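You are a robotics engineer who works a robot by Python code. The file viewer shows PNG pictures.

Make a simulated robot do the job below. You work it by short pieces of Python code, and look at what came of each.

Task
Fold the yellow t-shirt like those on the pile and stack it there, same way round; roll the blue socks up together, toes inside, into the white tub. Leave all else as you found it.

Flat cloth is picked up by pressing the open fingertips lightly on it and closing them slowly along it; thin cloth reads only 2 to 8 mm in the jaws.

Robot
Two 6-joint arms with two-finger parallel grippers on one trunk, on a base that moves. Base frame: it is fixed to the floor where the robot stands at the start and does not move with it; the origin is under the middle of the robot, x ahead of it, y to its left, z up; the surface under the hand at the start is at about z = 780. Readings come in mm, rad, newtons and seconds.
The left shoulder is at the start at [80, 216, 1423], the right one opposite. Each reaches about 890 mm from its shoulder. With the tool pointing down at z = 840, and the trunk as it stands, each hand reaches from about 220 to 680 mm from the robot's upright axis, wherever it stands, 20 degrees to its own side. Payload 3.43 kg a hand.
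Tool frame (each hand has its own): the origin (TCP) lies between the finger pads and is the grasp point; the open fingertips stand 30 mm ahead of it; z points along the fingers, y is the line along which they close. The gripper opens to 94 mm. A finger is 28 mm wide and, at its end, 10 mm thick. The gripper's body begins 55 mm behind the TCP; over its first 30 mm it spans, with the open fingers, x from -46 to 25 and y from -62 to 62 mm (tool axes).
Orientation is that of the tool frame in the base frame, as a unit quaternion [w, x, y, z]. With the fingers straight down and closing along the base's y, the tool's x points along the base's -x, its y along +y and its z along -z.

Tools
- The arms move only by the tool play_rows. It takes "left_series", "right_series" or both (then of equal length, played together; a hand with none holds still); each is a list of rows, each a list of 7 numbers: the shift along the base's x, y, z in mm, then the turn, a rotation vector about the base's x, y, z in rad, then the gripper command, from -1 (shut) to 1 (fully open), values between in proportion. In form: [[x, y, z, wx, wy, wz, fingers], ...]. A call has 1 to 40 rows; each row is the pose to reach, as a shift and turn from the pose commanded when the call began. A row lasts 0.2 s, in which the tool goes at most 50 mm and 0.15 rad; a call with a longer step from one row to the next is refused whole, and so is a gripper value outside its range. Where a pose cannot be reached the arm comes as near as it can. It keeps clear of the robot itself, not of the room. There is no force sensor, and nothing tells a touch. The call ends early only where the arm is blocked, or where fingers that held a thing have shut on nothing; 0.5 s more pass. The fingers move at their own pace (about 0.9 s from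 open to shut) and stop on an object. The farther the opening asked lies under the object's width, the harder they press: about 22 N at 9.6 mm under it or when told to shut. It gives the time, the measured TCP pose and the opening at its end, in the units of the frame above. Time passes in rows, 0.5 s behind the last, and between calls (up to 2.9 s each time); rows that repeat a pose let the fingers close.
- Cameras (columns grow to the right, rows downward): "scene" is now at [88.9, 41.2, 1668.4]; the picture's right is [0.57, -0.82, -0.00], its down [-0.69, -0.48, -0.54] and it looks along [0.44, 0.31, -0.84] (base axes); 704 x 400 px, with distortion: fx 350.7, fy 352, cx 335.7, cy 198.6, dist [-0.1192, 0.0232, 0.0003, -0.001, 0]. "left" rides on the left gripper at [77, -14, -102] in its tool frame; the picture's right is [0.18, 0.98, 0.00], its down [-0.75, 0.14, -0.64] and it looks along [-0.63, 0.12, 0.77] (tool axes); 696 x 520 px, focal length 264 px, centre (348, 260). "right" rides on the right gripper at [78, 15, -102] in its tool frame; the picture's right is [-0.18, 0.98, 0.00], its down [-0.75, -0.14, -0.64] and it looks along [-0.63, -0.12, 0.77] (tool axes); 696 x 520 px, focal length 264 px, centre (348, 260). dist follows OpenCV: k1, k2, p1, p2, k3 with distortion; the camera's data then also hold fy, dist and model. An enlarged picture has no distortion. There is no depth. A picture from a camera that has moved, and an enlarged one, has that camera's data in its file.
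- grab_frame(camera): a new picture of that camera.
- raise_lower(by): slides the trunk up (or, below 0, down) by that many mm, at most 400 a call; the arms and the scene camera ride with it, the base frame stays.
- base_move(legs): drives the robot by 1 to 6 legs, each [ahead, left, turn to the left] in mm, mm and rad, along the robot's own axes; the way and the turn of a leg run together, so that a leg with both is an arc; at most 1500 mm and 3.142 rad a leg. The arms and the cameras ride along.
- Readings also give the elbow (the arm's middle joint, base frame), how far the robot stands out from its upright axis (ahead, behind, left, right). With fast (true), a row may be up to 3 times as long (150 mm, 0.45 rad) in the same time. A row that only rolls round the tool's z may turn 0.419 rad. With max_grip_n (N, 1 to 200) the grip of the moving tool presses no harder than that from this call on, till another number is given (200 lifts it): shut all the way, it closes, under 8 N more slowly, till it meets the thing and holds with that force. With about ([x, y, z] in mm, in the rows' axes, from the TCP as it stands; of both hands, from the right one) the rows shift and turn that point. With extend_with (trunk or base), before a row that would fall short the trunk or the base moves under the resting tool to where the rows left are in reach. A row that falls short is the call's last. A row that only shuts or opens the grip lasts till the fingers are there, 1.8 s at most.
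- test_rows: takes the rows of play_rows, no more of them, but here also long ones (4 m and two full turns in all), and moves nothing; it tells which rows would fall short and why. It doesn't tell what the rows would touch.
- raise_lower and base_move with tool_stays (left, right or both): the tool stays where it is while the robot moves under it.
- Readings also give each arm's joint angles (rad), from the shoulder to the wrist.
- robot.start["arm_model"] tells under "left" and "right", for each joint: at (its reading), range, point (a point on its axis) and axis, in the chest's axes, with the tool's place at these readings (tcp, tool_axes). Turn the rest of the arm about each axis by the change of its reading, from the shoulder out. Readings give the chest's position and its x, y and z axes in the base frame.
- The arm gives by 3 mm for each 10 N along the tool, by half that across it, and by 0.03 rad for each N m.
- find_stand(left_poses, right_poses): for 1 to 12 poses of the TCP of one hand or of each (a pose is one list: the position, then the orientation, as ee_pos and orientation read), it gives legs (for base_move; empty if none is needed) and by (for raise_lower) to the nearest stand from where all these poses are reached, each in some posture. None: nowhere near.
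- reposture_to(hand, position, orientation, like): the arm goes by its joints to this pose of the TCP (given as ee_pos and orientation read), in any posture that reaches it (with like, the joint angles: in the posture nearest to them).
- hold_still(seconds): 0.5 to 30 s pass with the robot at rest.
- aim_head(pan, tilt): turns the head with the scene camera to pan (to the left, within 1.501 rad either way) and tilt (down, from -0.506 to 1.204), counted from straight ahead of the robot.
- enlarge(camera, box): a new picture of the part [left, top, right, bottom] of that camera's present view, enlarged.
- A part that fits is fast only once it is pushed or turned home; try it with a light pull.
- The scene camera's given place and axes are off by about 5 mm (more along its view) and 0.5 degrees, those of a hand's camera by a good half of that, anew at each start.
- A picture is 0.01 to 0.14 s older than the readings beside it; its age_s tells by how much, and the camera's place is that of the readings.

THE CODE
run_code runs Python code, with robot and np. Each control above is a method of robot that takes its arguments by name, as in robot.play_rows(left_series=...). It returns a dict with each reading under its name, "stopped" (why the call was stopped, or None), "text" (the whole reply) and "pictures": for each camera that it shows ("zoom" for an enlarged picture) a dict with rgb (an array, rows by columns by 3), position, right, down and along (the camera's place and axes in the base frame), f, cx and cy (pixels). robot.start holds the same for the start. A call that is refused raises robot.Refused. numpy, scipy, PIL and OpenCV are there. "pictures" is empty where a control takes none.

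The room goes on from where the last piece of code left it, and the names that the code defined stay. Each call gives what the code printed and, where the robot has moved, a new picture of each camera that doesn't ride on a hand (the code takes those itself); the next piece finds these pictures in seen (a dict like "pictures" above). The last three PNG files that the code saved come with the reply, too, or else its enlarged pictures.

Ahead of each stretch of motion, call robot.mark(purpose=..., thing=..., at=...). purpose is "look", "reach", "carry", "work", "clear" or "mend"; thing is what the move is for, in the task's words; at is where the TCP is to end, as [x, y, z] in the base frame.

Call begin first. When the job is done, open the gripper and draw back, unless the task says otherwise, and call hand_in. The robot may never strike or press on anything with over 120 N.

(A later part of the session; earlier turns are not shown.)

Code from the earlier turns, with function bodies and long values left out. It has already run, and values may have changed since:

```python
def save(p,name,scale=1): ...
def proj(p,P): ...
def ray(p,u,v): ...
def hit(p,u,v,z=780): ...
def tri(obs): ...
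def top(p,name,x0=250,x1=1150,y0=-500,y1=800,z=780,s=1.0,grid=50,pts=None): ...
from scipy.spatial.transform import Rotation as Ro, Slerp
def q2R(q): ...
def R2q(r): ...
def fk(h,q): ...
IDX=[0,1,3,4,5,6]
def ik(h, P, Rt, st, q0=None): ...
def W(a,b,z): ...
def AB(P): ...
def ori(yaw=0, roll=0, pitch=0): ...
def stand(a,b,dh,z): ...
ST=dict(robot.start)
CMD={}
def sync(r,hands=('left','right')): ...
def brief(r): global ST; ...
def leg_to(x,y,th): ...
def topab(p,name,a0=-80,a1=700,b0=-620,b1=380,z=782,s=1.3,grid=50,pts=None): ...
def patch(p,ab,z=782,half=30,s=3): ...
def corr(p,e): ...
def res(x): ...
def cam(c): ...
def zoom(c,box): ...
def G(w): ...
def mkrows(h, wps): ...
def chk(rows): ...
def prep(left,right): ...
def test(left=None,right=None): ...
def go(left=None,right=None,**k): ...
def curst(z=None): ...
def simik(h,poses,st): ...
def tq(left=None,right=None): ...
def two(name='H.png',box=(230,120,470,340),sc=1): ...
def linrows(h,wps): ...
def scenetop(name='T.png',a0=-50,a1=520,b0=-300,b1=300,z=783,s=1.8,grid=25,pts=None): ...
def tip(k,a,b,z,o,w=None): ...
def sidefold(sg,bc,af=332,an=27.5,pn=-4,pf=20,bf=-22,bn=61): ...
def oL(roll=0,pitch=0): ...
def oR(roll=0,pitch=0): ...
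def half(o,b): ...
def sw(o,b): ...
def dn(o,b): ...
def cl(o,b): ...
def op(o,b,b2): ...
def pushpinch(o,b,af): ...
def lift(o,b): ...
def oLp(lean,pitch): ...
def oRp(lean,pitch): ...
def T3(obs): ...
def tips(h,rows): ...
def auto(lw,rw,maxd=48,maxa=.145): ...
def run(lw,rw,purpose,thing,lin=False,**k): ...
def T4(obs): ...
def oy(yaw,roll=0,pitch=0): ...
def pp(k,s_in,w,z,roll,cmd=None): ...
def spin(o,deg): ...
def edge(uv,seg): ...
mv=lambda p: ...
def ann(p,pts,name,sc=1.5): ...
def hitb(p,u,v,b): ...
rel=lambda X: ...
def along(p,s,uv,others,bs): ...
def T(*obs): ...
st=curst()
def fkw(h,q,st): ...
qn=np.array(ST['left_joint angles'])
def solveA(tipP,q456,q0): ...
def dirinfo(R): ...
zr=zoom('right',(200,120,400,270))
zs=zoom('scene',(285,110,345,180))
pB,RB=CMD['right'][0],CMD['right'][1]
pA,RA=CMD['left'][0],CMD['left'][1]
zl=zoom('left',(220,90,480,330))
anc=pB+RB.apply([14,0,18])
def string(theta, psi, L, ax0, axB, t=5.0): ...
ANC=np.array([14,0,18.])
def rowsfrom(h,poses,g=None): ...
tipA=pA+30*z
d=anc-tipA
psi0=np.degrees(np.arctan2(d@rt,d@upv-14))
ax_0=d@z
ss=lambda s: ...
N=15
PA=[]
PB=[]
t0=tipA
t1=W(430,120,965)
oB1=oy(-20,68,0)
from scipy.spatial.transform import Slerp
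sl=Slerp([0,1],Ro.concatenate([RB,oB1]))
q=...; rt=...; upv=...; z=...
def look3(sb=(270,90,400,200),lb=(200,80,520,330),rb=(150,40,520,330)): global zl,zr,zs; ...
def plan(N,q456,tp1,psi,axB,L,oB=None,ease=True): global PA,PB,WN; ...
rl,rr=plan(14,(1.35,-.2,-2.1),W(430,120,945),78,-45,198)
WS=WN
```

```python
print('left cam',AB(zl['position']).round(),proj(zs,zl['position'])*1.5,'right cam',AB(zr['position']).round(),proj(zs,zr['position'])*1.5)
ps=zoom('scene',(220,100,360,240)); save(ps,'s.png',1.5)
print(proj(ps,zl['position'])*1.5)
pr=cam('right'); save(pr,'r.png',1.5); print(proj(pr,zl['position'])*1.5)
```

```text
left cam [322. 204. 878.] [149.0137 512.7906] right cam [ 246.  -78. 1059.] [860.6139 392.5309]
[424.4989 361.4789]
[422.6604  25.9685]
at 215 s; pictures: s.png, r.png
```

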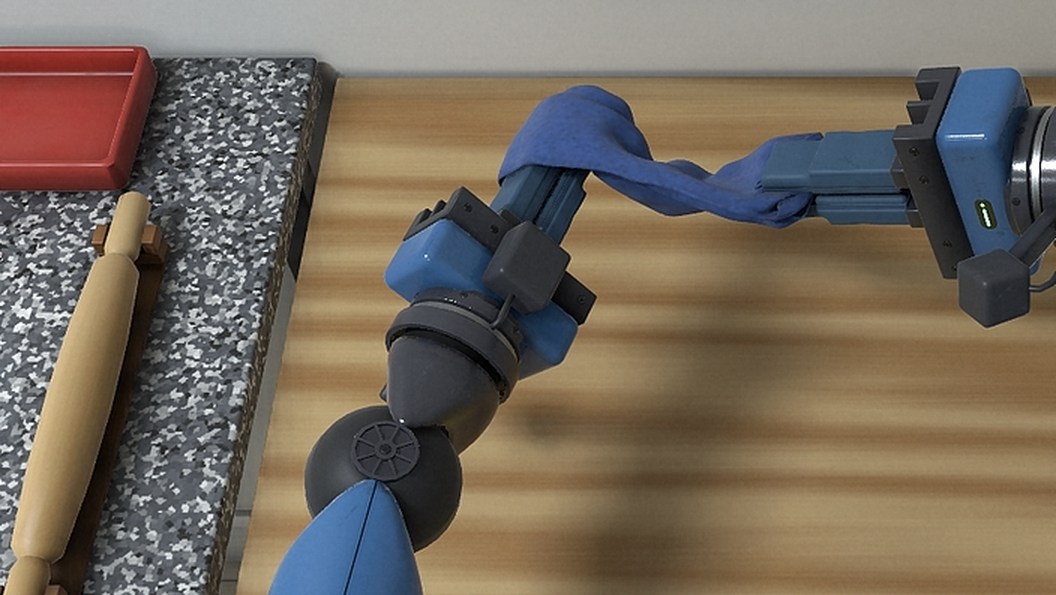

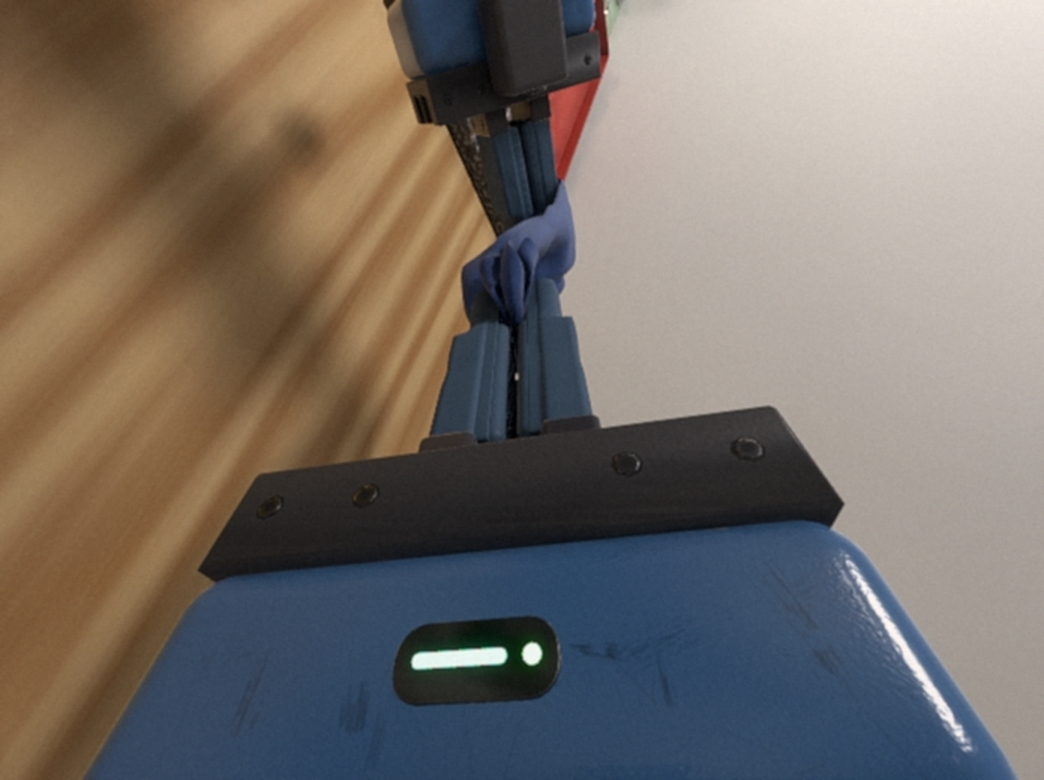

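```python
rl,rr=plan(12,(2.70,-.2,-2.1),W(430,120,932),76,-45,213)
print([round(AB(p+R.apply([77,-14,-102]))[2]) for p,R in PA])
robot.mark(purpose='work',thing='blue socks',at=PA[-1][0].round().tolist())
r=go(rl,rr); WS=WN
look3(sb=(265,100,385,190))
```

```text
end [-0.18  0.09  0.    1.41  2.7  -0.2  -2.1 ] [-15.   6. 214. 127.] B [354. -11. 987.]
(np.float64(1.5), np.float64(0.123)) (np.float64(3.4), np.float64(0.0)) every row is in reach
[874, 868, 862, 857, 854, 851, 850, 851, 852, 855, 859, 862]
t 217.9 stopped None robot [166.5, 265.3, 0.162] chest z 1321.4
  left AB [399.9 128.3 929.2] w 7.0 q [-0.178, 0.087, 0.0, 1.417, 2.707, -0.202, -2.108] elb [-106.  240.  964.]
  right AB [354.6 -10.1 986.9] w 7.6 q [0.014, 0.33, 0.0, 1.588, 1.091, -1.412, 0.452] elb [ -22. -182.  991.]
  err left [-1.4  0.2  0.6] [ 0.1 -0.2  0. ]
  err right [ 0.   1.2 -0.4] [-0.  -0.  -0.3]
at 219 s; pictures: scene, s.png, l.png, r.png
```

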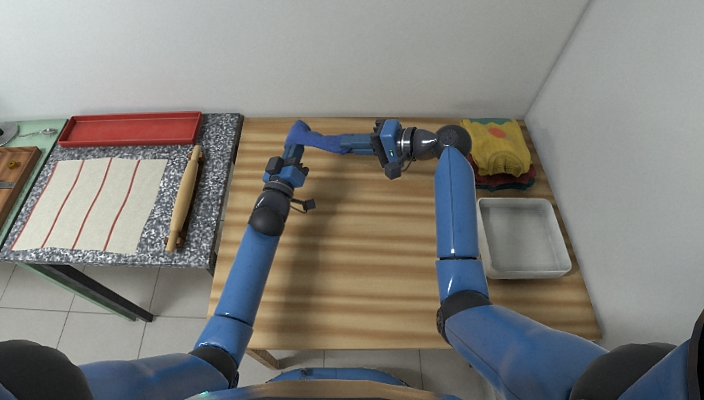

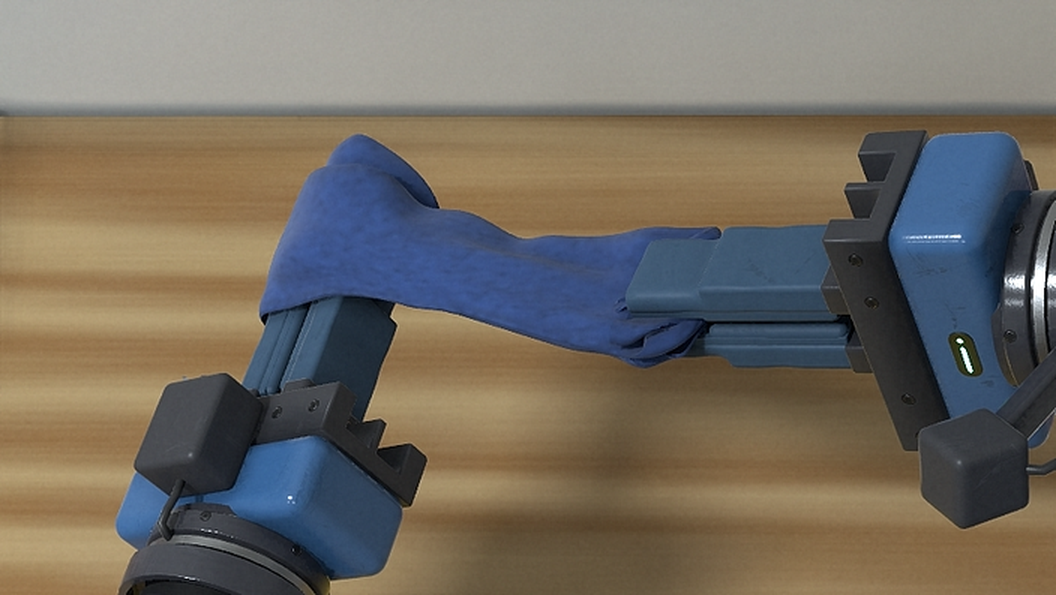

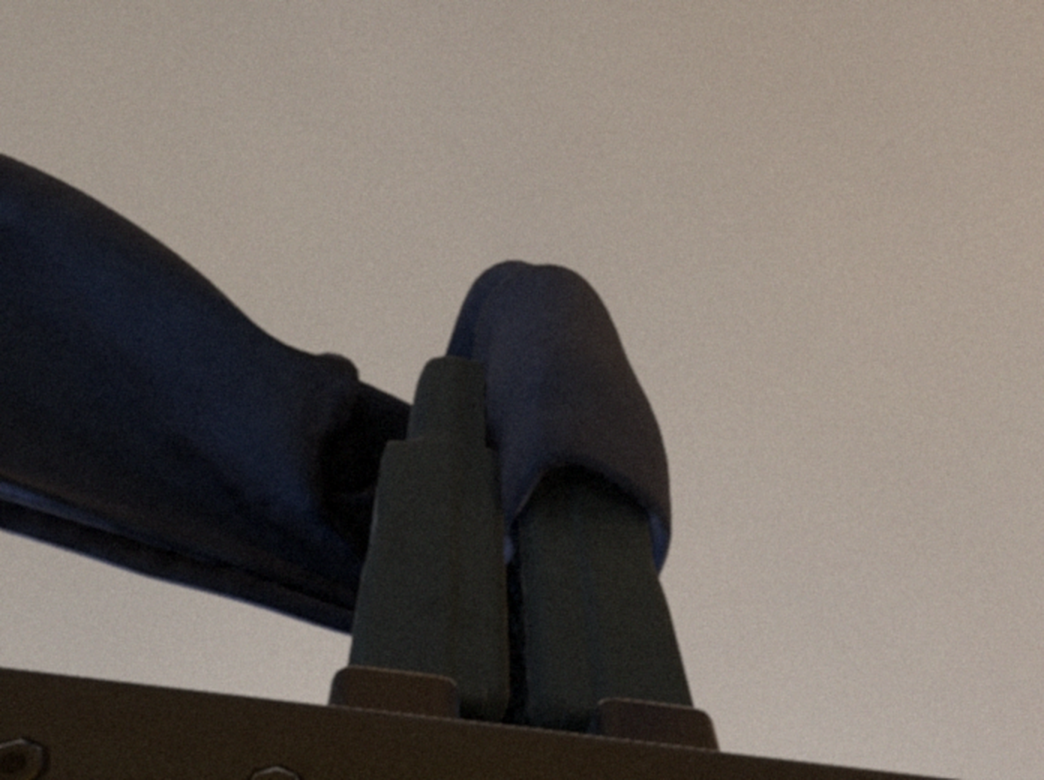

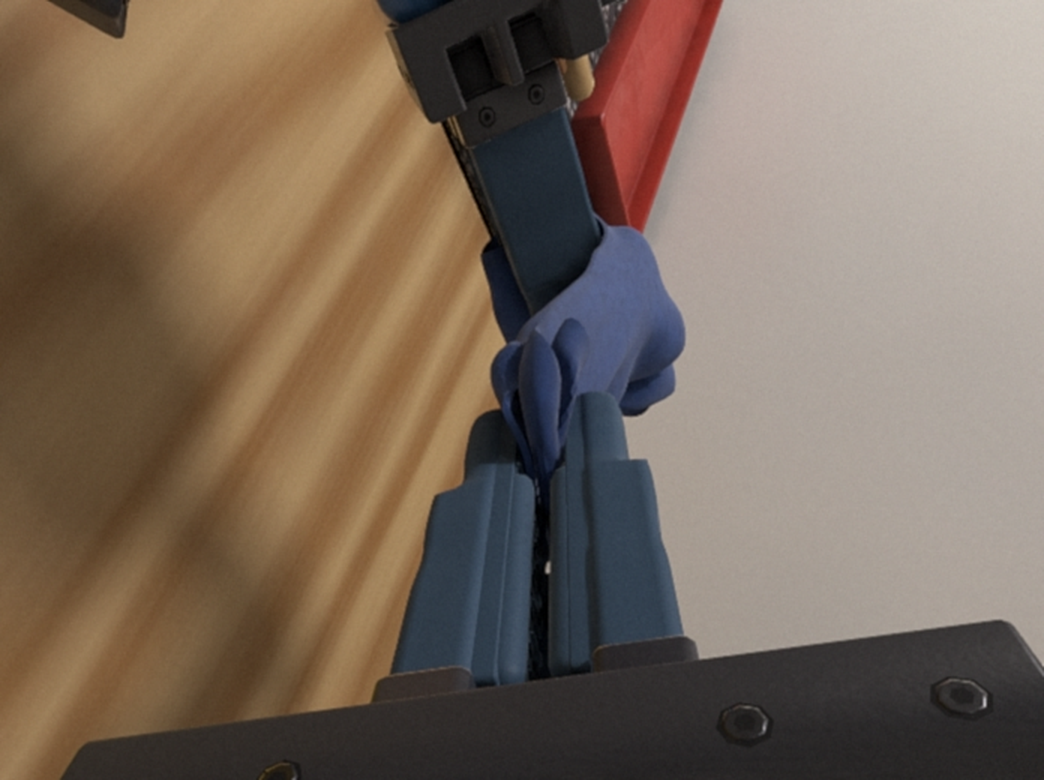

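```python
def planroll(N,dq,psi,axB,L,oB=None,dirpos=None):
    global PA,PB,WN
    PA=[];PB=[]; oB=WS['oB'] if oB is None else oB
    sl=Slerp([0,1],Ro.concatenate([WS['oB'],oB])); pA,RA=CMD['left'][:2]
    w=np.minimum(1,np.minimum(np.arange(1,N+1),np.arange(N,0,-1))/2.); S=np.cumsum(w)/w.sum()
    yw,el,th0,z,rt,upv=dirinfo(RA); tp=pA+30*z
    for s in S:
        R=spin(RA,-np.degrees(dq*s)); th=WS['th']+np.degrees(dq*s)
        ps_=WS['psi']+(psi-WS['psi'])*s; ax=WS['axB']+(axB-WS['axB'])*s; LL=WS['L']+(L-WS['L'])*s
        v,l=string(th,ps_,LL,-36,ax); an=tp+z*ax+rt*v[0]+upv*v[1]; Rb_=sl(s)
        PA.append((pA,R)); PB.append((an-Rb_.apply(ANC),Rb_))
    q=WS['q'].copy(); q[6]+=dq
    WN=dict(q=q,tp=tp,psi=psi,axB=axB,L=L,oB=oB,th=th)
    print('end',q.round(2),np.round([th,l]),'v',v.round(),'B',AB(PB[-1][0]).round())
    rl=np.array([np.r_[0,0,0,-z*dq*s,-1] for s in S]); rr=rowsfrom('right',PB)
    print(chk(rl),chk(rr),robot.test_rows(left_series=rl.tolist(),right_series=rr.tolist())['text'][:300])
    return rl,rr
rl,rr=planroll(14,2.6,76,-28,213)
print(AB(np.array([p for p,R in PB])).round() if False else [AB(p).round().tolist() for p,R in PB])
robot.mark(purpose='work',thing='blue socks',at=PA[-1][0].round().tolist())
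r=go(rl,rr); WS=WN
look3(sb=(265,100,365,180))
```

```text
end [-0.18  0.09  0.    1.41  2.7  -0.2   0.5 ] [363.  95.] v [73. 38.] B [387.  38. 973.]
(np.float64(0.0), np.float64(0.2)) (np.float64(5.0), np.float64(0.0)) every row is in reach
[[356.0, -9.0, 988.0], [358.0, -5.0, 988.0], [361.0, -1.0, 988.0], [363.0, 3.0, 986.0], [366.0, 7.0, 984.0], [368.0, 10.0, 981.0], [371.0, 13.0, 979.0], [373.0, 17.0, 981.0], [376.0, 21.0, 982.0], [378.0, 25.0, 981.0], [381.0, 29.0, 980.0], [383.0, 33.0, 978.0], [386.0, 36.0, 975.0], [387.0, 38.0, 973.0]]
t 225.5 stopped None robot [166.5, 265.3, 0.162] chest z 1321.4
  left AB [400.1 127.7 929.1] w 6.8 q [-0.18, 0.086, 0.0, 1.422, 2.681, -0.192, 0.52] elb [-106.  240.  964.]
  right AB [387.7  40.  973.1] w 7.6 q [-0.087, 0.421, 0.0, 1.405, 1.07, -1.285, 0.415] elb [   6. -165. 1006.]
  err left [-1.1 -0.4  0.5] [-0.   0.1 -0.1]
  err right [ 0.1  2.5 -0.1] [ 0.1  0.1 -0.2]
at 227 s; pictures: scene, s.png, l.png, r.png
```

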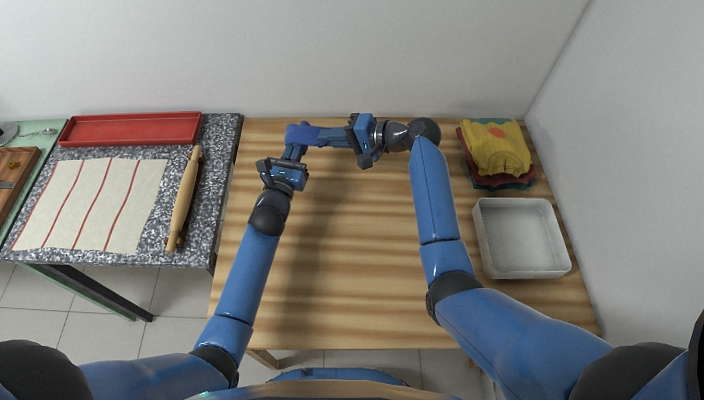

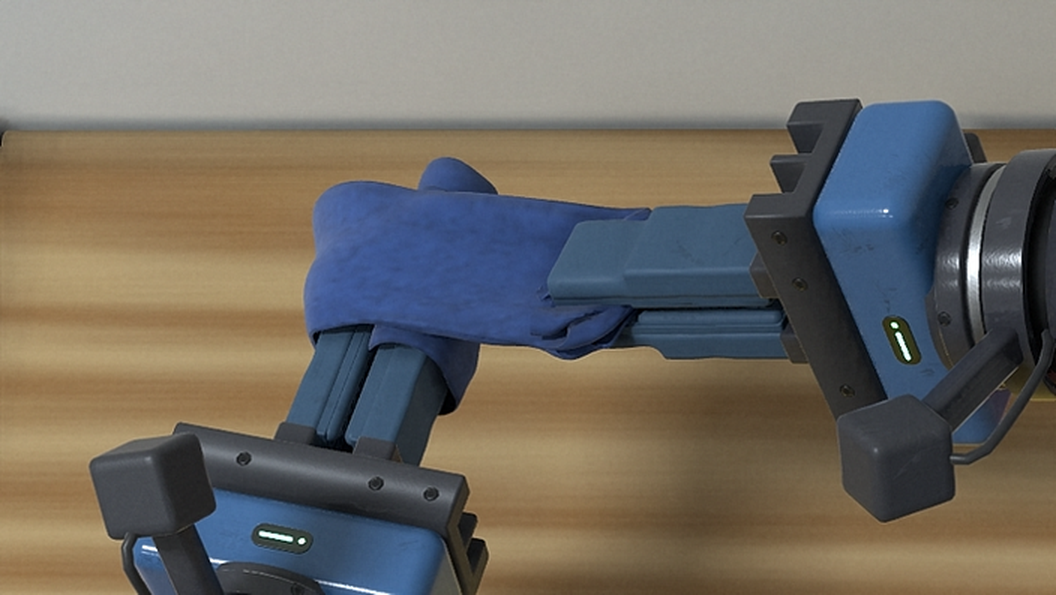

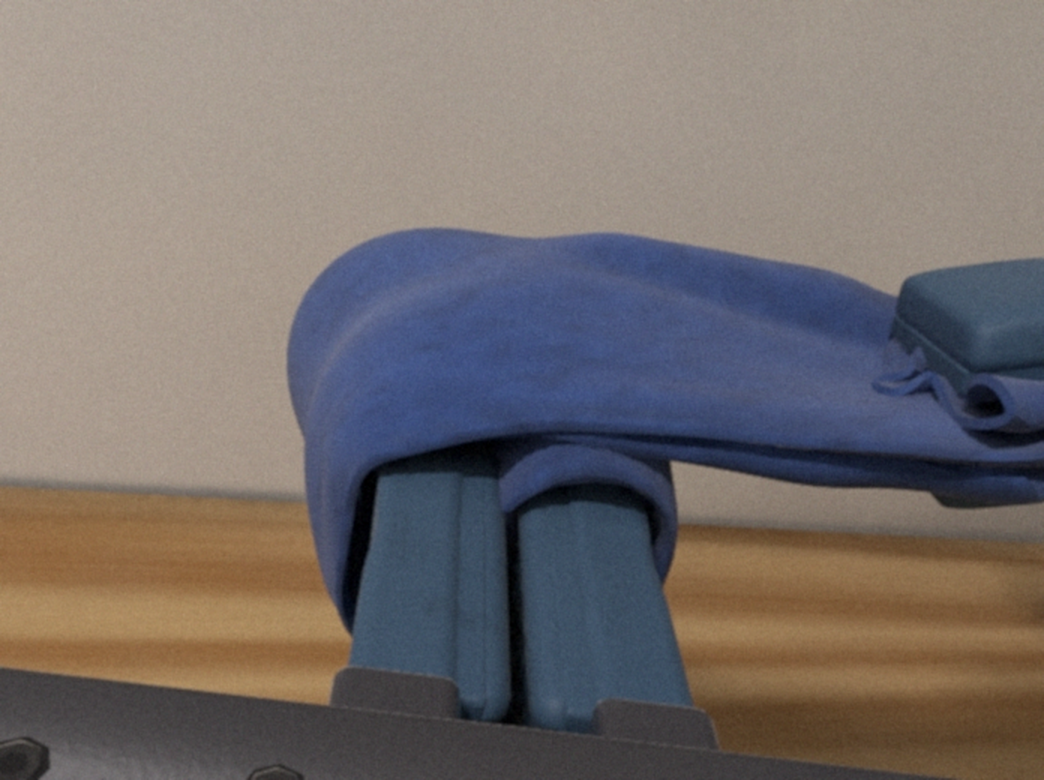

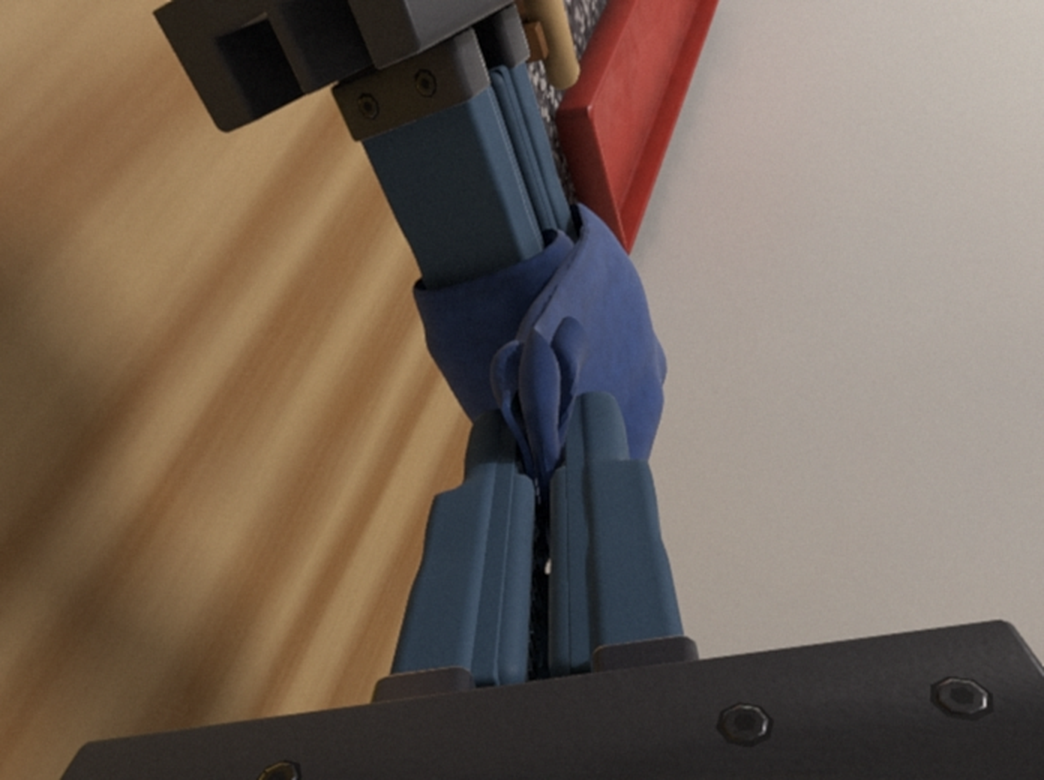

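```python
pA,RA=CMD['left'][:2]; yw,el,th0,z,rt,upv=dirinfo(RA); tpA=pA+30*z
print(yw,el,th0)
def Bat(ax,r_,u,o): return (tpA+z*ax+rt*r_+upv*u-30*o.apply([0,0,1]),o)
pB,RB=CMD['right'][:2]; d=pB+30*RB.apply([0,0,1])-tpA; b0=np.array([d@z,d@rt,d@upv]); print('B tips',b0.round(1))
oPre=oy(-15,25,0); sl=Slerp([0,1],Ro.concatenate([RB,oPre]))
roll=[.1,.25,.42,.55,.6,.62,.66,.8,1.0,1.22,1.44,1.66,1.88,2.1,2.28,2.38,2.4]
Bp=[(0,-5,0,0,0),(0,-11,0,0,0),(0,-17,0,0,0),(0,-22,0,0,10),(0,-23,0,0,22),(0,-23,0,0,26),(0,-22,0,0,30),(1,-15,1,.02,32),(3,-4,3,.06,34),(6,8,6,.15,38),
    (10,16,12,.28,44),(14,18,20,.43,52),(18,15,28,.58,60),(22,8,35,.73,68),(25,-2,40,.86,74),(27,-10,43,.96,78),(28,-14,44,1,78)]
PB=[Bat(b0[0]+a,b0[1]+b,b0[2]+c,sl(s)) for a,b,c,s,w in Bp]
rr=rowsfrom('right',PB,[G(w) if w>0 else -1 for *_,w in Bp]); rl=np.array([np.r_[0,0,0,-z*s,-1] for s in roll])
print(chk(rl),chk(rr),robot.test_rows(left_series=rl.tolist(),right_series=rr.tolist())['text'][:300])
simik('right',[PB[-1],Bat(16,0,-18,oy(-15,15,0)),Bat(16,0,-18,oy(-15,0,0))],curst())
```

```text
-15.353522439756519 6.45912807896842 3.2255585790617727
B tips [-13.7  63.1  31.7]
(np.float64(0.0), np.float64(0.22)) (np.float64(14.5), np.float64(0.113)) every row is in reach
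   right [ 419.   59. 1036.] e 0.0 [-0.27  0.84  1.22  0.39 -1.81  0.67] elb [ 109. -103. 1107.] wr [ 397.  -25. 1222.]
   right [445. 108. 945.] e 0.0 [-0.38  1.05  0.55  0.21 -1.44  0.62] elb [ 135.  -59. 1173.] wr [ 432.   57. 1143.]
   right [447. 115. 946.] e 18.1 [-0.45  1.22  0.22  0.   -1.38  0.7 ] elb [ 144.  -28. 1232.] wr [ 424.  104. 1154.]
at 230 s; pictures: scene
```

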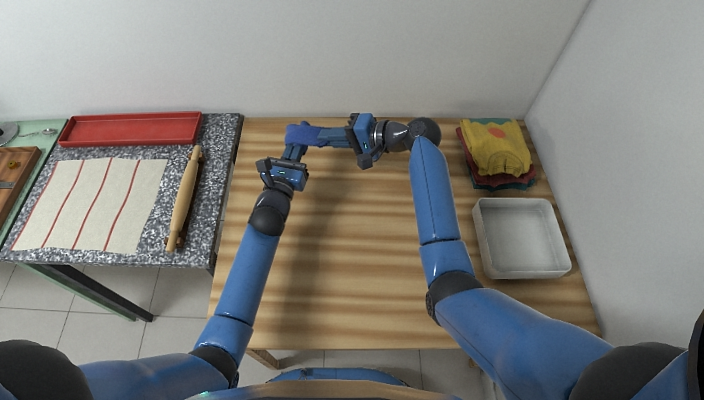

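```python
robot.mark(purpose='work',thing='blue socks',at=pA.round().tolist())
r=go(rl,rr)
look3(sb=(265,95,355,175),rb=(150,60,520,340))
```

```text
t 233.8 stopped None robot [166.5, 265.3, 0.162] chest z 1321.4
  left AB [400.4 129.2 929.7] w 6.8 q [-0.171, 0.087, 0.0, 1.421, 2.639, -0.204, 2.962] elb [-106.  240.  964.]
  right AB [ 419.6   59.3 1036.7] w 78.0 q [-0.271, 0.838, 0.0, 1.222, 0.38, -1.81, 0.668] elb [ 109. -102. 1107.]
  err left [-1.1  1.2  1.1] [ 0.  -0.1 -0.4]
  err right [0.3 0.4 0.6] [-0.3 -0.2 -0.2]
at 235 s; pictures: scene, s.png, l.png, r.png
```

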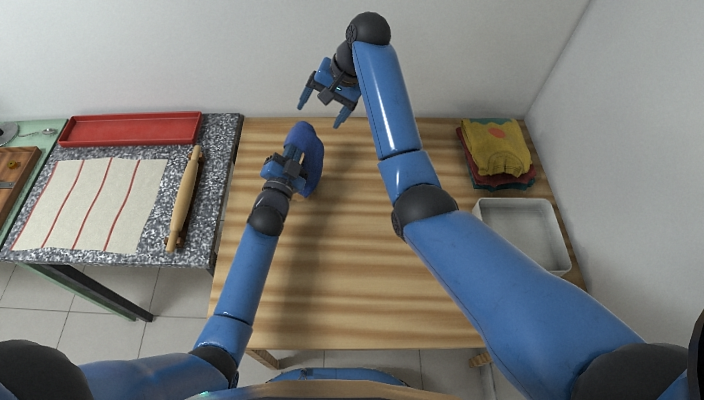

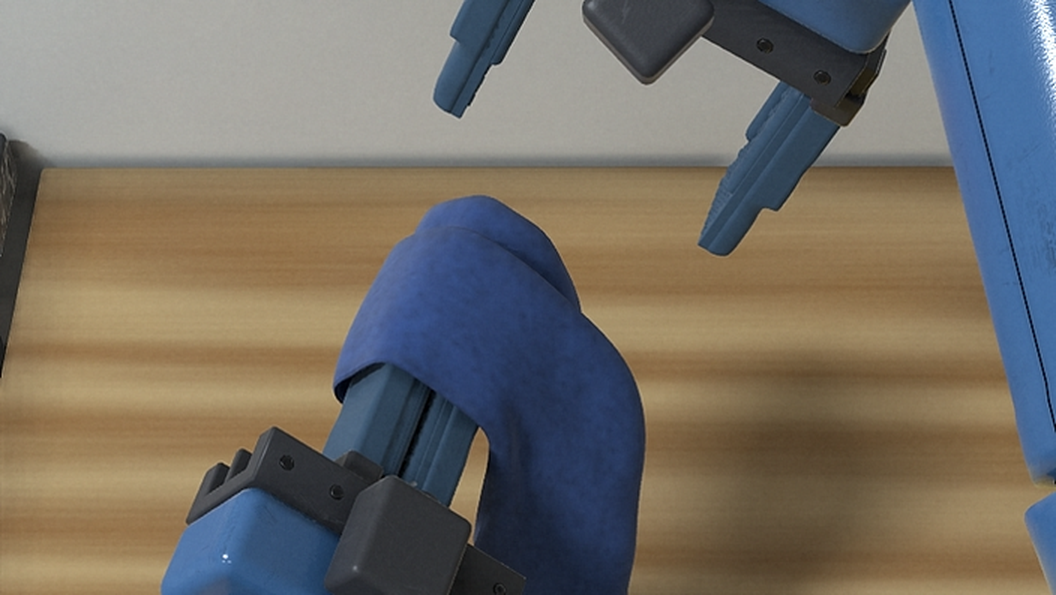

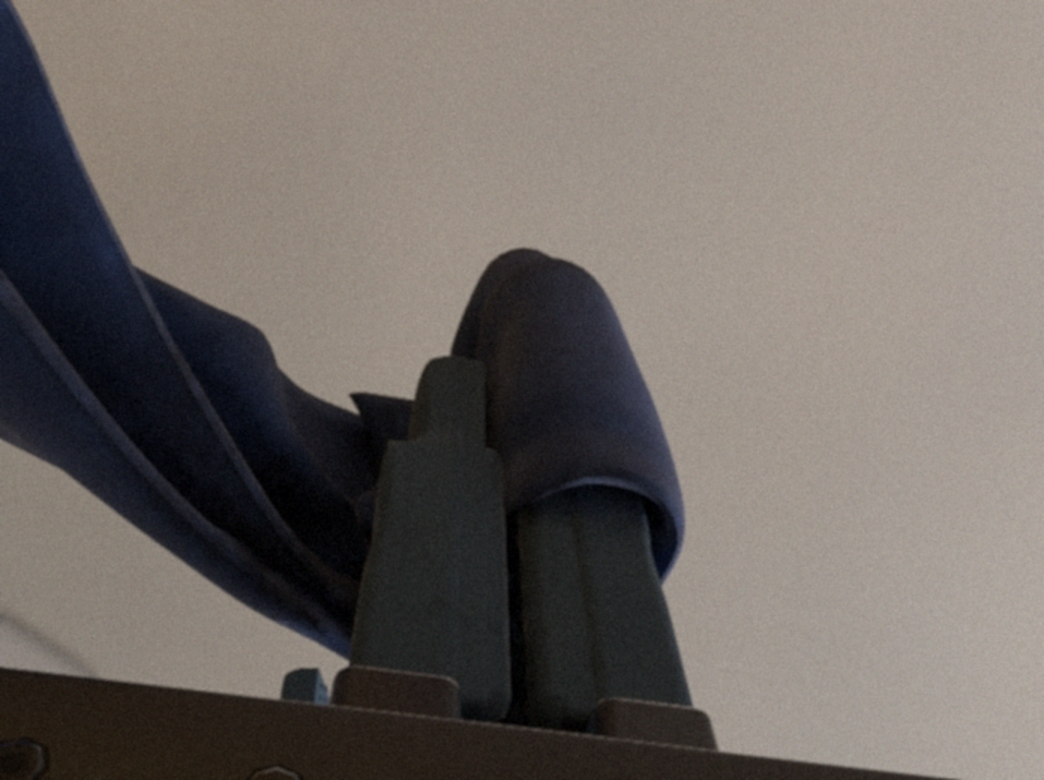

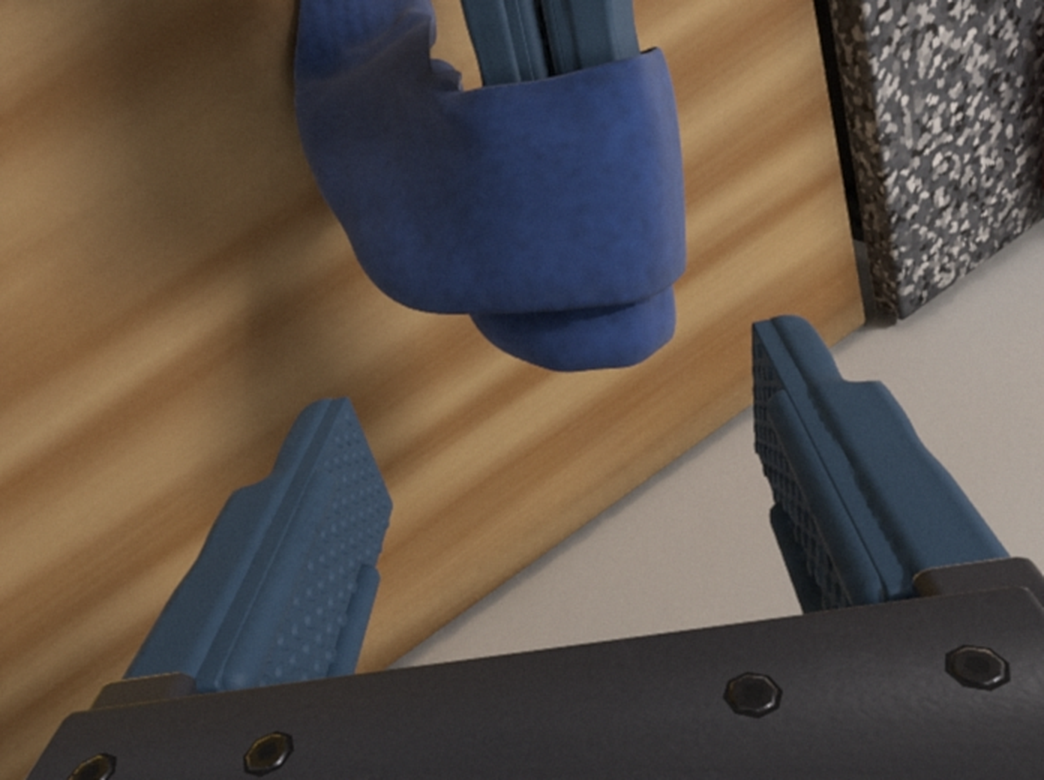

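```python
zs=zoom('scene',(260,110,360,215)); save(zs,'s.png',1.5)
pl=cam('left'); save(pl,'l.png',1.5)
pr=cam('right'); save(pr,'r.png',1.5)
```

```text
at 238 s; pictures: s.png, l.png, r.png
```

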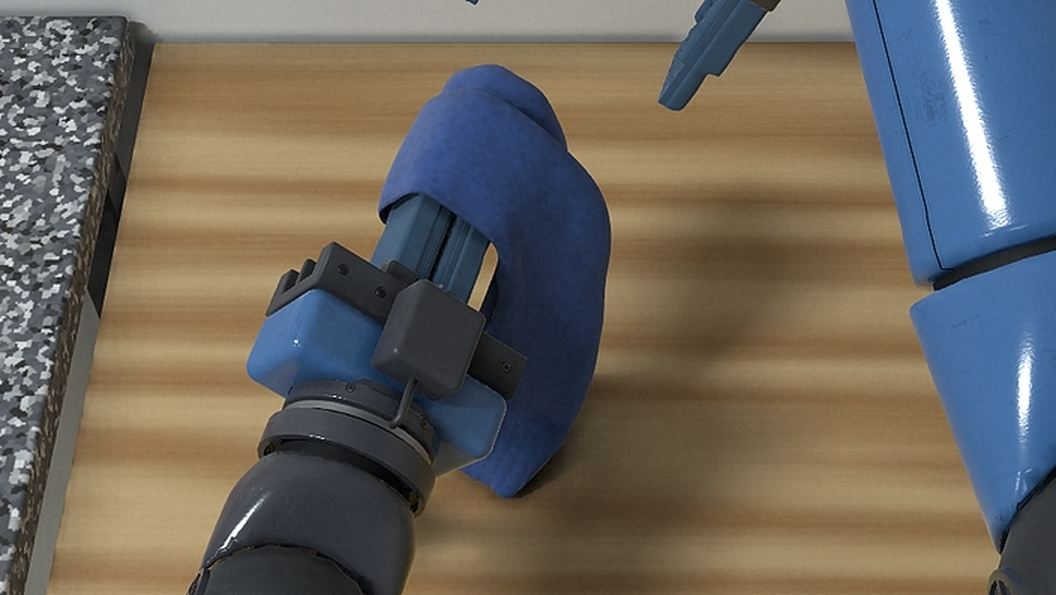

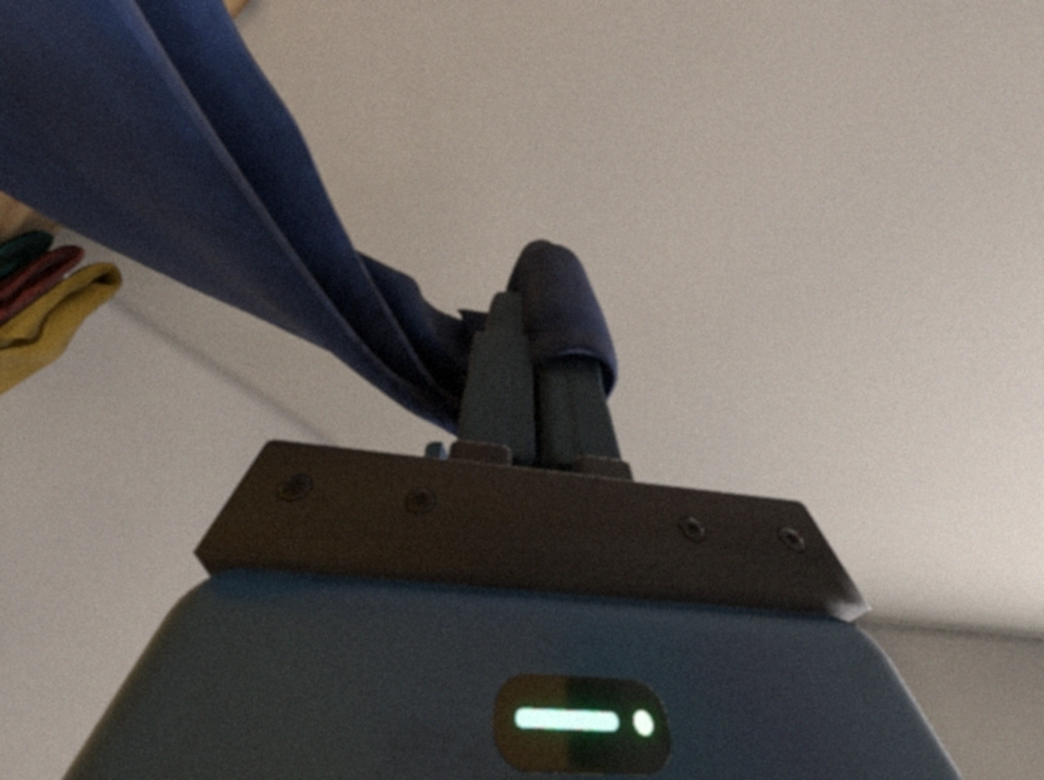

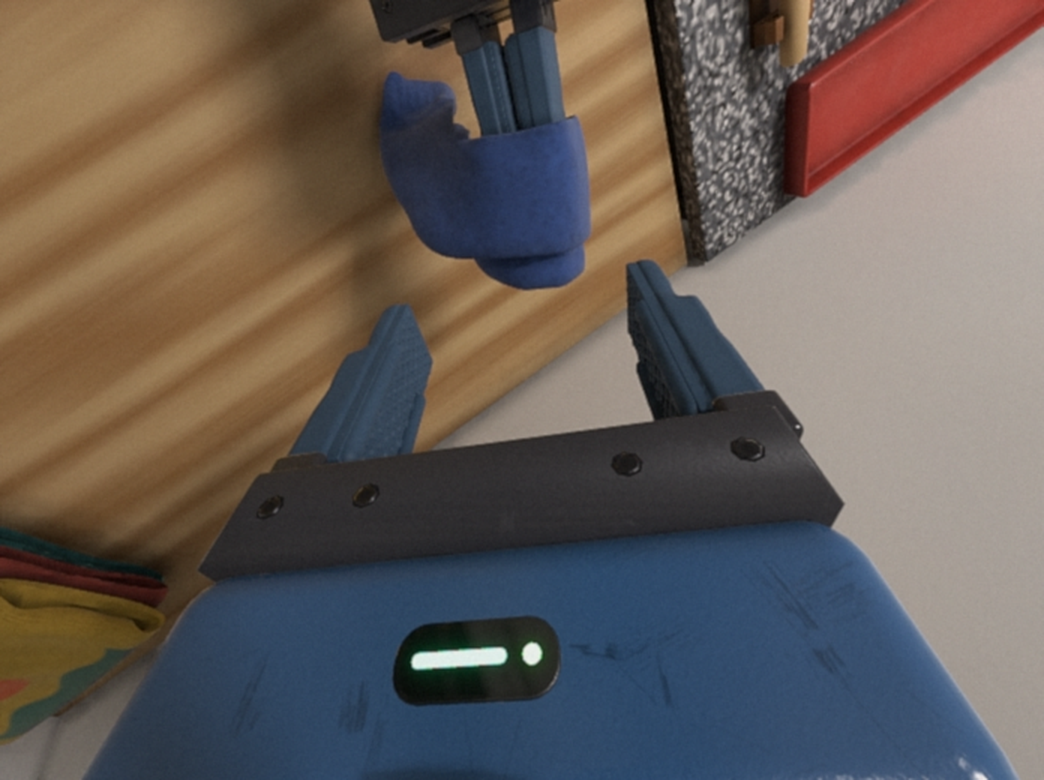

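```python
print('cuff end',AB(hit(zs,507/1.5,497/1.5,784)).round(), AB(hit(pr,393/1.5,72/1.5,784)).round())
st=curst(); qn=np.array(ST['left_joint angles']); pA,RA=CMD['left'][:2]
from scipy.interpolate import PchipInterpolator
K=[0,5,10,14,18,22]
Y=np.array([[430,120,932,qn[4],qn[5],qn[6]],[415,65,926,2.6,-.21,2.35],[388,-10,903,2.6,-.23,1.4],[342,-62,872,2.6,-.28,.85],[290,-80,854,2.6,-.32,.72],[245,-82,851,2.6,-.33,.72]])
Y[0,:3]=AB(pA+30*RA.apply([0,0,1]))
f=PchipInterpolator(K,Y); q=qn.copy(); PA=[]
for k in range(1,23):
    y=f(k); q,p,R,pts=solveA(W(*y[:3]),y[3:],q); PA.append((p,R))
    if k%2==0: print(k,q.round(2)[IDX],np.round(dirinfo(R)[:3]),'elb',AB(pts[3]).round(),'wr',AB(pts[5]).round(),'cam',AB(p+R.apply([77,-14,-102])).round())
rl=rowsfrom('left',PA); print(chk(rl))
oP=oy(-60,0,0)
simik('right',[(tip(0,390,10,970,oP)[1],oP),(tip(0,360,-20,781,oP)[1],oP),(tip(0,340,20,781,oP)[1],oP),(tip(0,260,-60,1000,oy(-45,15,0))[1],oy(-45,15,0)),(tip(0,200,-130,920,oy(-45,50,0))[1],oy(-45,50,0))],st)
```

```text
cuff end [345. 112. 784.] [349. 117. 784.]
2 [-0.2   0.09  1.41  2.62 -0.21  2.75] [-18.   6. 128.] elb [-105.  237.  964.] wr [203. 172. 905.] cam [322. 188. 859.]
4 [-0.24  0.09  1.41  2.6  -0.21  2.49] [-20.   6. 112.] elb [-105.  235.  964.] wr [199. 158. 903.] cam [322. 183. 873.]
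6 [-0.28  0.09  1.39  2.6  -0.21  2.18] [-23.   6.  94.] elb [-105.  231.  964.] wr [195. 142. 901.] cam [321. 171. 891.]
8 [-0.34  0.1   1.36  2.6  -0.22  1.78] [-26.   5.  71.] elb [-104.  227.  965.] wr [190. 123. 895.] cam [316. 148. 915.]
10 [-0.39  0.11  1.33  2.6  -0.23  1.4 ] [-29.   4.  49.] elb [-103.  223.  965.] wr [183. 104. 887.] cam [304. 115. 934.]
12 [-0.44  0.1   1.3   2.6  -0.25  1.07] [-33.   3.  31.] elb [-107.  220.  965.] wr [170.  88. 876.] cam [282.  77. 940.]
14 [-0.49  0.08  1.29  2.6  -0.28  0.85] [-36.   2.  18.] elb [-115.  220.  963.] wr [153.  77. 863.] cam [256.  48. 936.]
16 [-0.52  0.04  1.3   2.6  -0.3   0.76] [-39.   2.  13.] elb [-127.  225.  961.] wr [133.  74. 853.] cam [231.  35. 928.]
18 [-0.55  0.    1.33  2.6  -0.32  0.72] [-41.   2.  11.] elb [-141.  232.  959.] wr [113.  74. 846.] cam [208.  30. 923.]
20 [-0.57 -0.05  1.37  2.6  -0.33  0.72] [-43.   2.  11.] elb [-156.  241.  958.] wr [ 94.  78. 844.] cam [187.  31. 920.]
22 [-0.6  -0.09  1.41  2.6  -0.33  0.72] [-44.   2.  11.] elb [-170.  250.  957.] wr [ 76.  81. 843.] cam [168.  32. 919.]
(np.float64(19.7), np.float64(0.206))
   right [ 390.   10. 1000.] e 0.0 [-0.33  0.83  1.18 -0.   -2.01  1.37] elb [ 102.  -87. 1104.] wr [ 390.   10. 1205.]
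   right [360. -20. 811.] e 0.0 [-0.29  0.62  0.97 -0.   -1.59  1.34] elb [  55. -111. 1048.] wr [ 360.  -20. 1016.]
   right [340.  20. 811.] e 0.0 [-0.37  0.59  1.01 -0.   -1.61  1.42] elb [  43.  -95. 1042.] wr [ 340.   20. 1016.]
   right [ 255.  -65. 1029.] e 42.2 [-0.19  0.27  2.14  0.19 -2.01  1.1 ] elb [ -43. -155.  983.] wr [ 192. -110. 1194.]
   right [ 184. -146.  939.] e 0.0 [ 0.3  -0.21  2.26  0.75 -1.55  0.66] elb [-213. -168.  960.] wr [  73. -257. 1071.]
at 238 s; pictures: none, as the robot has not moved
```

```python
K=[0,2,7,12,17,21,25]
Y=np.array([[430,120,932,qn[4],qn[5],qn[6]],[428,108,931,2.63,-.205,2.8],[414,55,925,2.6,-.21,2.15],[388,-12,905,2.6,-.22,1.5],[345,-62,875,2.6,-.25,.87],[295,-80,856,2.6,-.28,.72],[250,-82,852,2.6,-.295,.72]])
Y[0,:3]=AB(pA+30*RA.apply([0,0,1]))
f=PchipInterpolator(K,Y); q=qn.copy(); PA=[]
for k in range(1,26):
    y=f(k); q,p,R,pts=solveA(W(*y[:3]),y[3:],q); PA.append((p,R))
print(q.round(2),np.round(dirinfo(R)[:3]),AB(pts[5]).round())
rl=rowsfrom('left',PA)
oP=oy(-55,4,0)
rr=mkrows('right',[tip(8,432,66,1008,oy(-20,24,0),76),tip(17,415,30,985,oy(-42,12,0),64),tip(25,385,-5,915,oP,56)])
print(chk(rl),chk(rr),robot.test_rows(left_series=rl.tolist(),right_series=rr.tolist())['text'][:300])
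if chk(rl)[1]<.15:
    robot.mark(purpose='mend',thing='blue socks',at=PA[-1][0].round().tolist())
    r=go(rl,rr); qA=q.copy()
    zs=zoom('scene',(310,130,440,260)); save(zs,'s.png',1.5)
    pl=cam('left'); save(pl,'l.png',1.5)
    pr=cam('right'); save(pr,'r.png',1.5)
```

```text
[-0.6  -0.09  0.    1.42  2.6  -0.3   0.72] [-43.   1.  11.] [ 79.  79. 847.]
(np.float64(15.0), np.float64(0.148)) (np.float64(12.9), np.float64(0.06)) every row is in reach
t 243.1 stopped None robot [166.5, 265.3, 0.162] chest z 1321.4
  left AB [227.3 -60.3 853. ] w 6.8 q [-0.6, -0.096, 0.0, 1.445, 2.59, -0.272, 0.733] elb [-171.  251.  957.]
  right AB [383.5  -5.8 945.1] w 55.6 q [-0.298, 0.698, 0.0, 1.248, 0.023, -1.878, 1.26] elb [  75. -104. 1068.]
  err left [-1.   1.1  1.6] [0.1 0.5 0.4]
  err right [0.1 0.4 0.2] [ 0.  -0.2 -0. ]
at 243 s; pictures: scene, s.png, l.png, r.png
```

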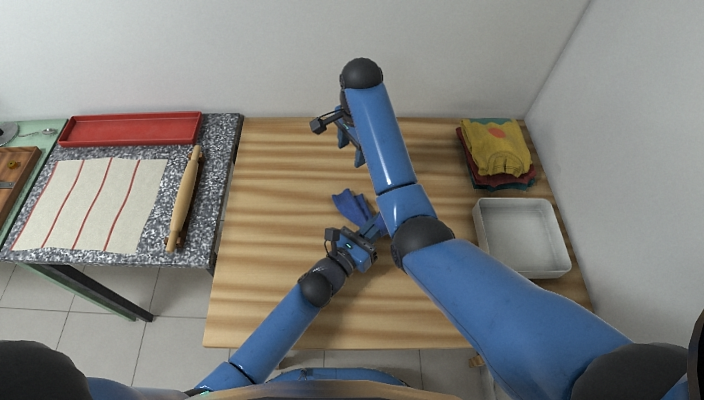

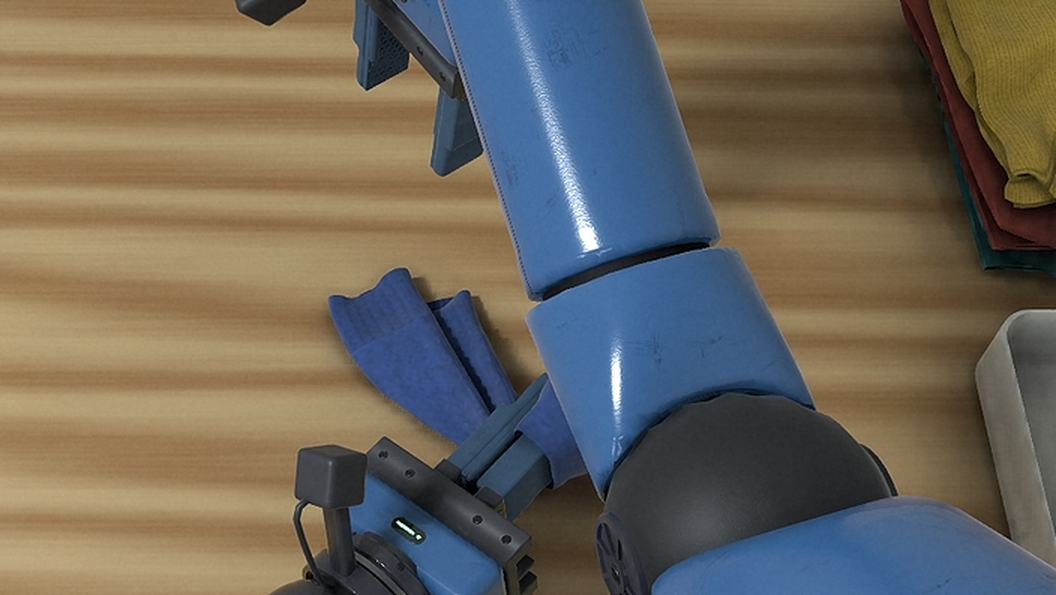

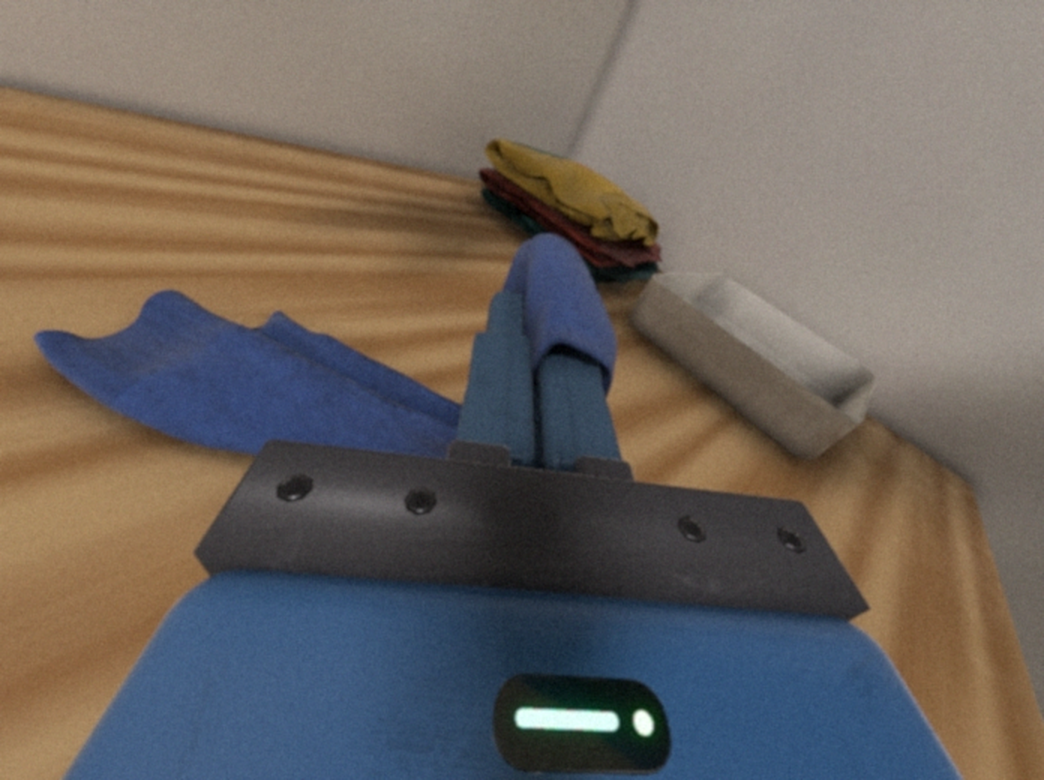

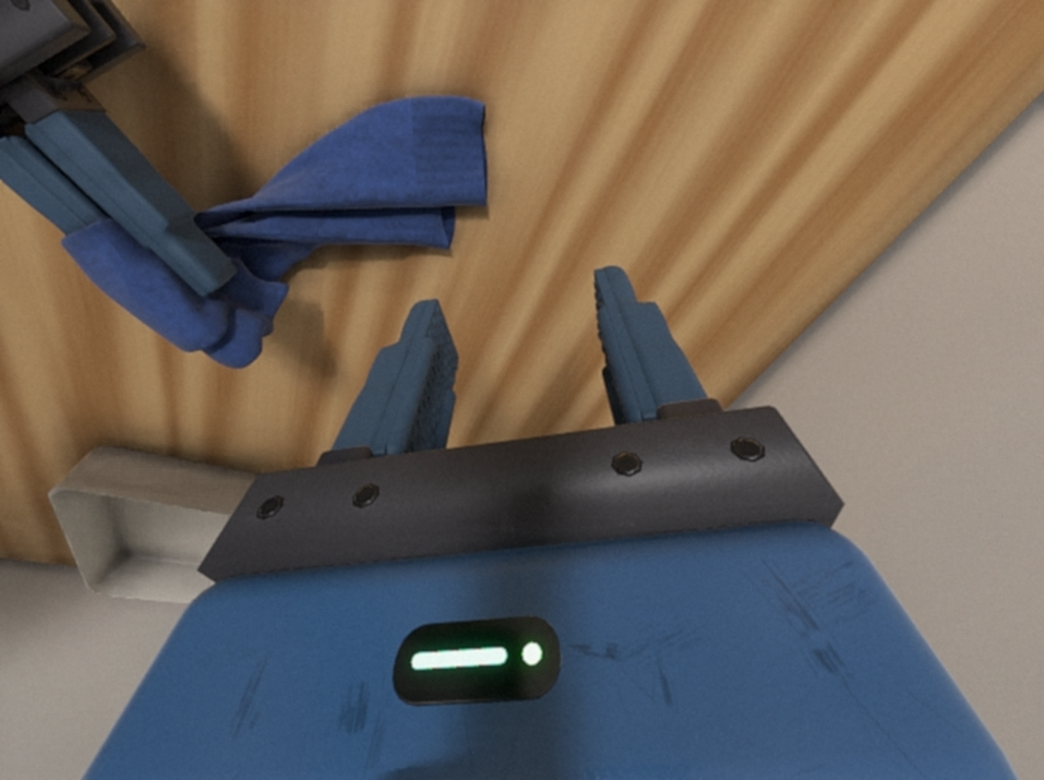

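```python
zr=zoom('right',(30,50,340,260)); save(zr,'r.png',1.5)
zr2=zoom('right',(110,110,230,230)); save(zr2,'r2.png',1.5)
zs=zoom('scene',(325,180,395,245)); save(zs,'s.png',1.5)
for n,uv in dict(top_near=(484,103),top_far=(487,204),low_far=(450,248),low_mid=(455,208),conv=(200,216),near_edge=(330,130),near_edge2=(255,195)).items(): print(n,AB(hit(pr,uv[0]/1.5,uv[1]/1.5,787)).round(1))
```

```text
top_near [351.7  45.6 787. ]
top_far [371.2  -0.8 787. ]
low_far [358.7 -35.4 787. ]
low_mid [354.  -10.7 787. ]
conv [216.7 -74.3 787. ]
near_edge [280.    0.8 787. ]
near_edge2 [245.3 -49.4 787. ]
at 243 s; pictures: r.png, r2.png, s.png
```

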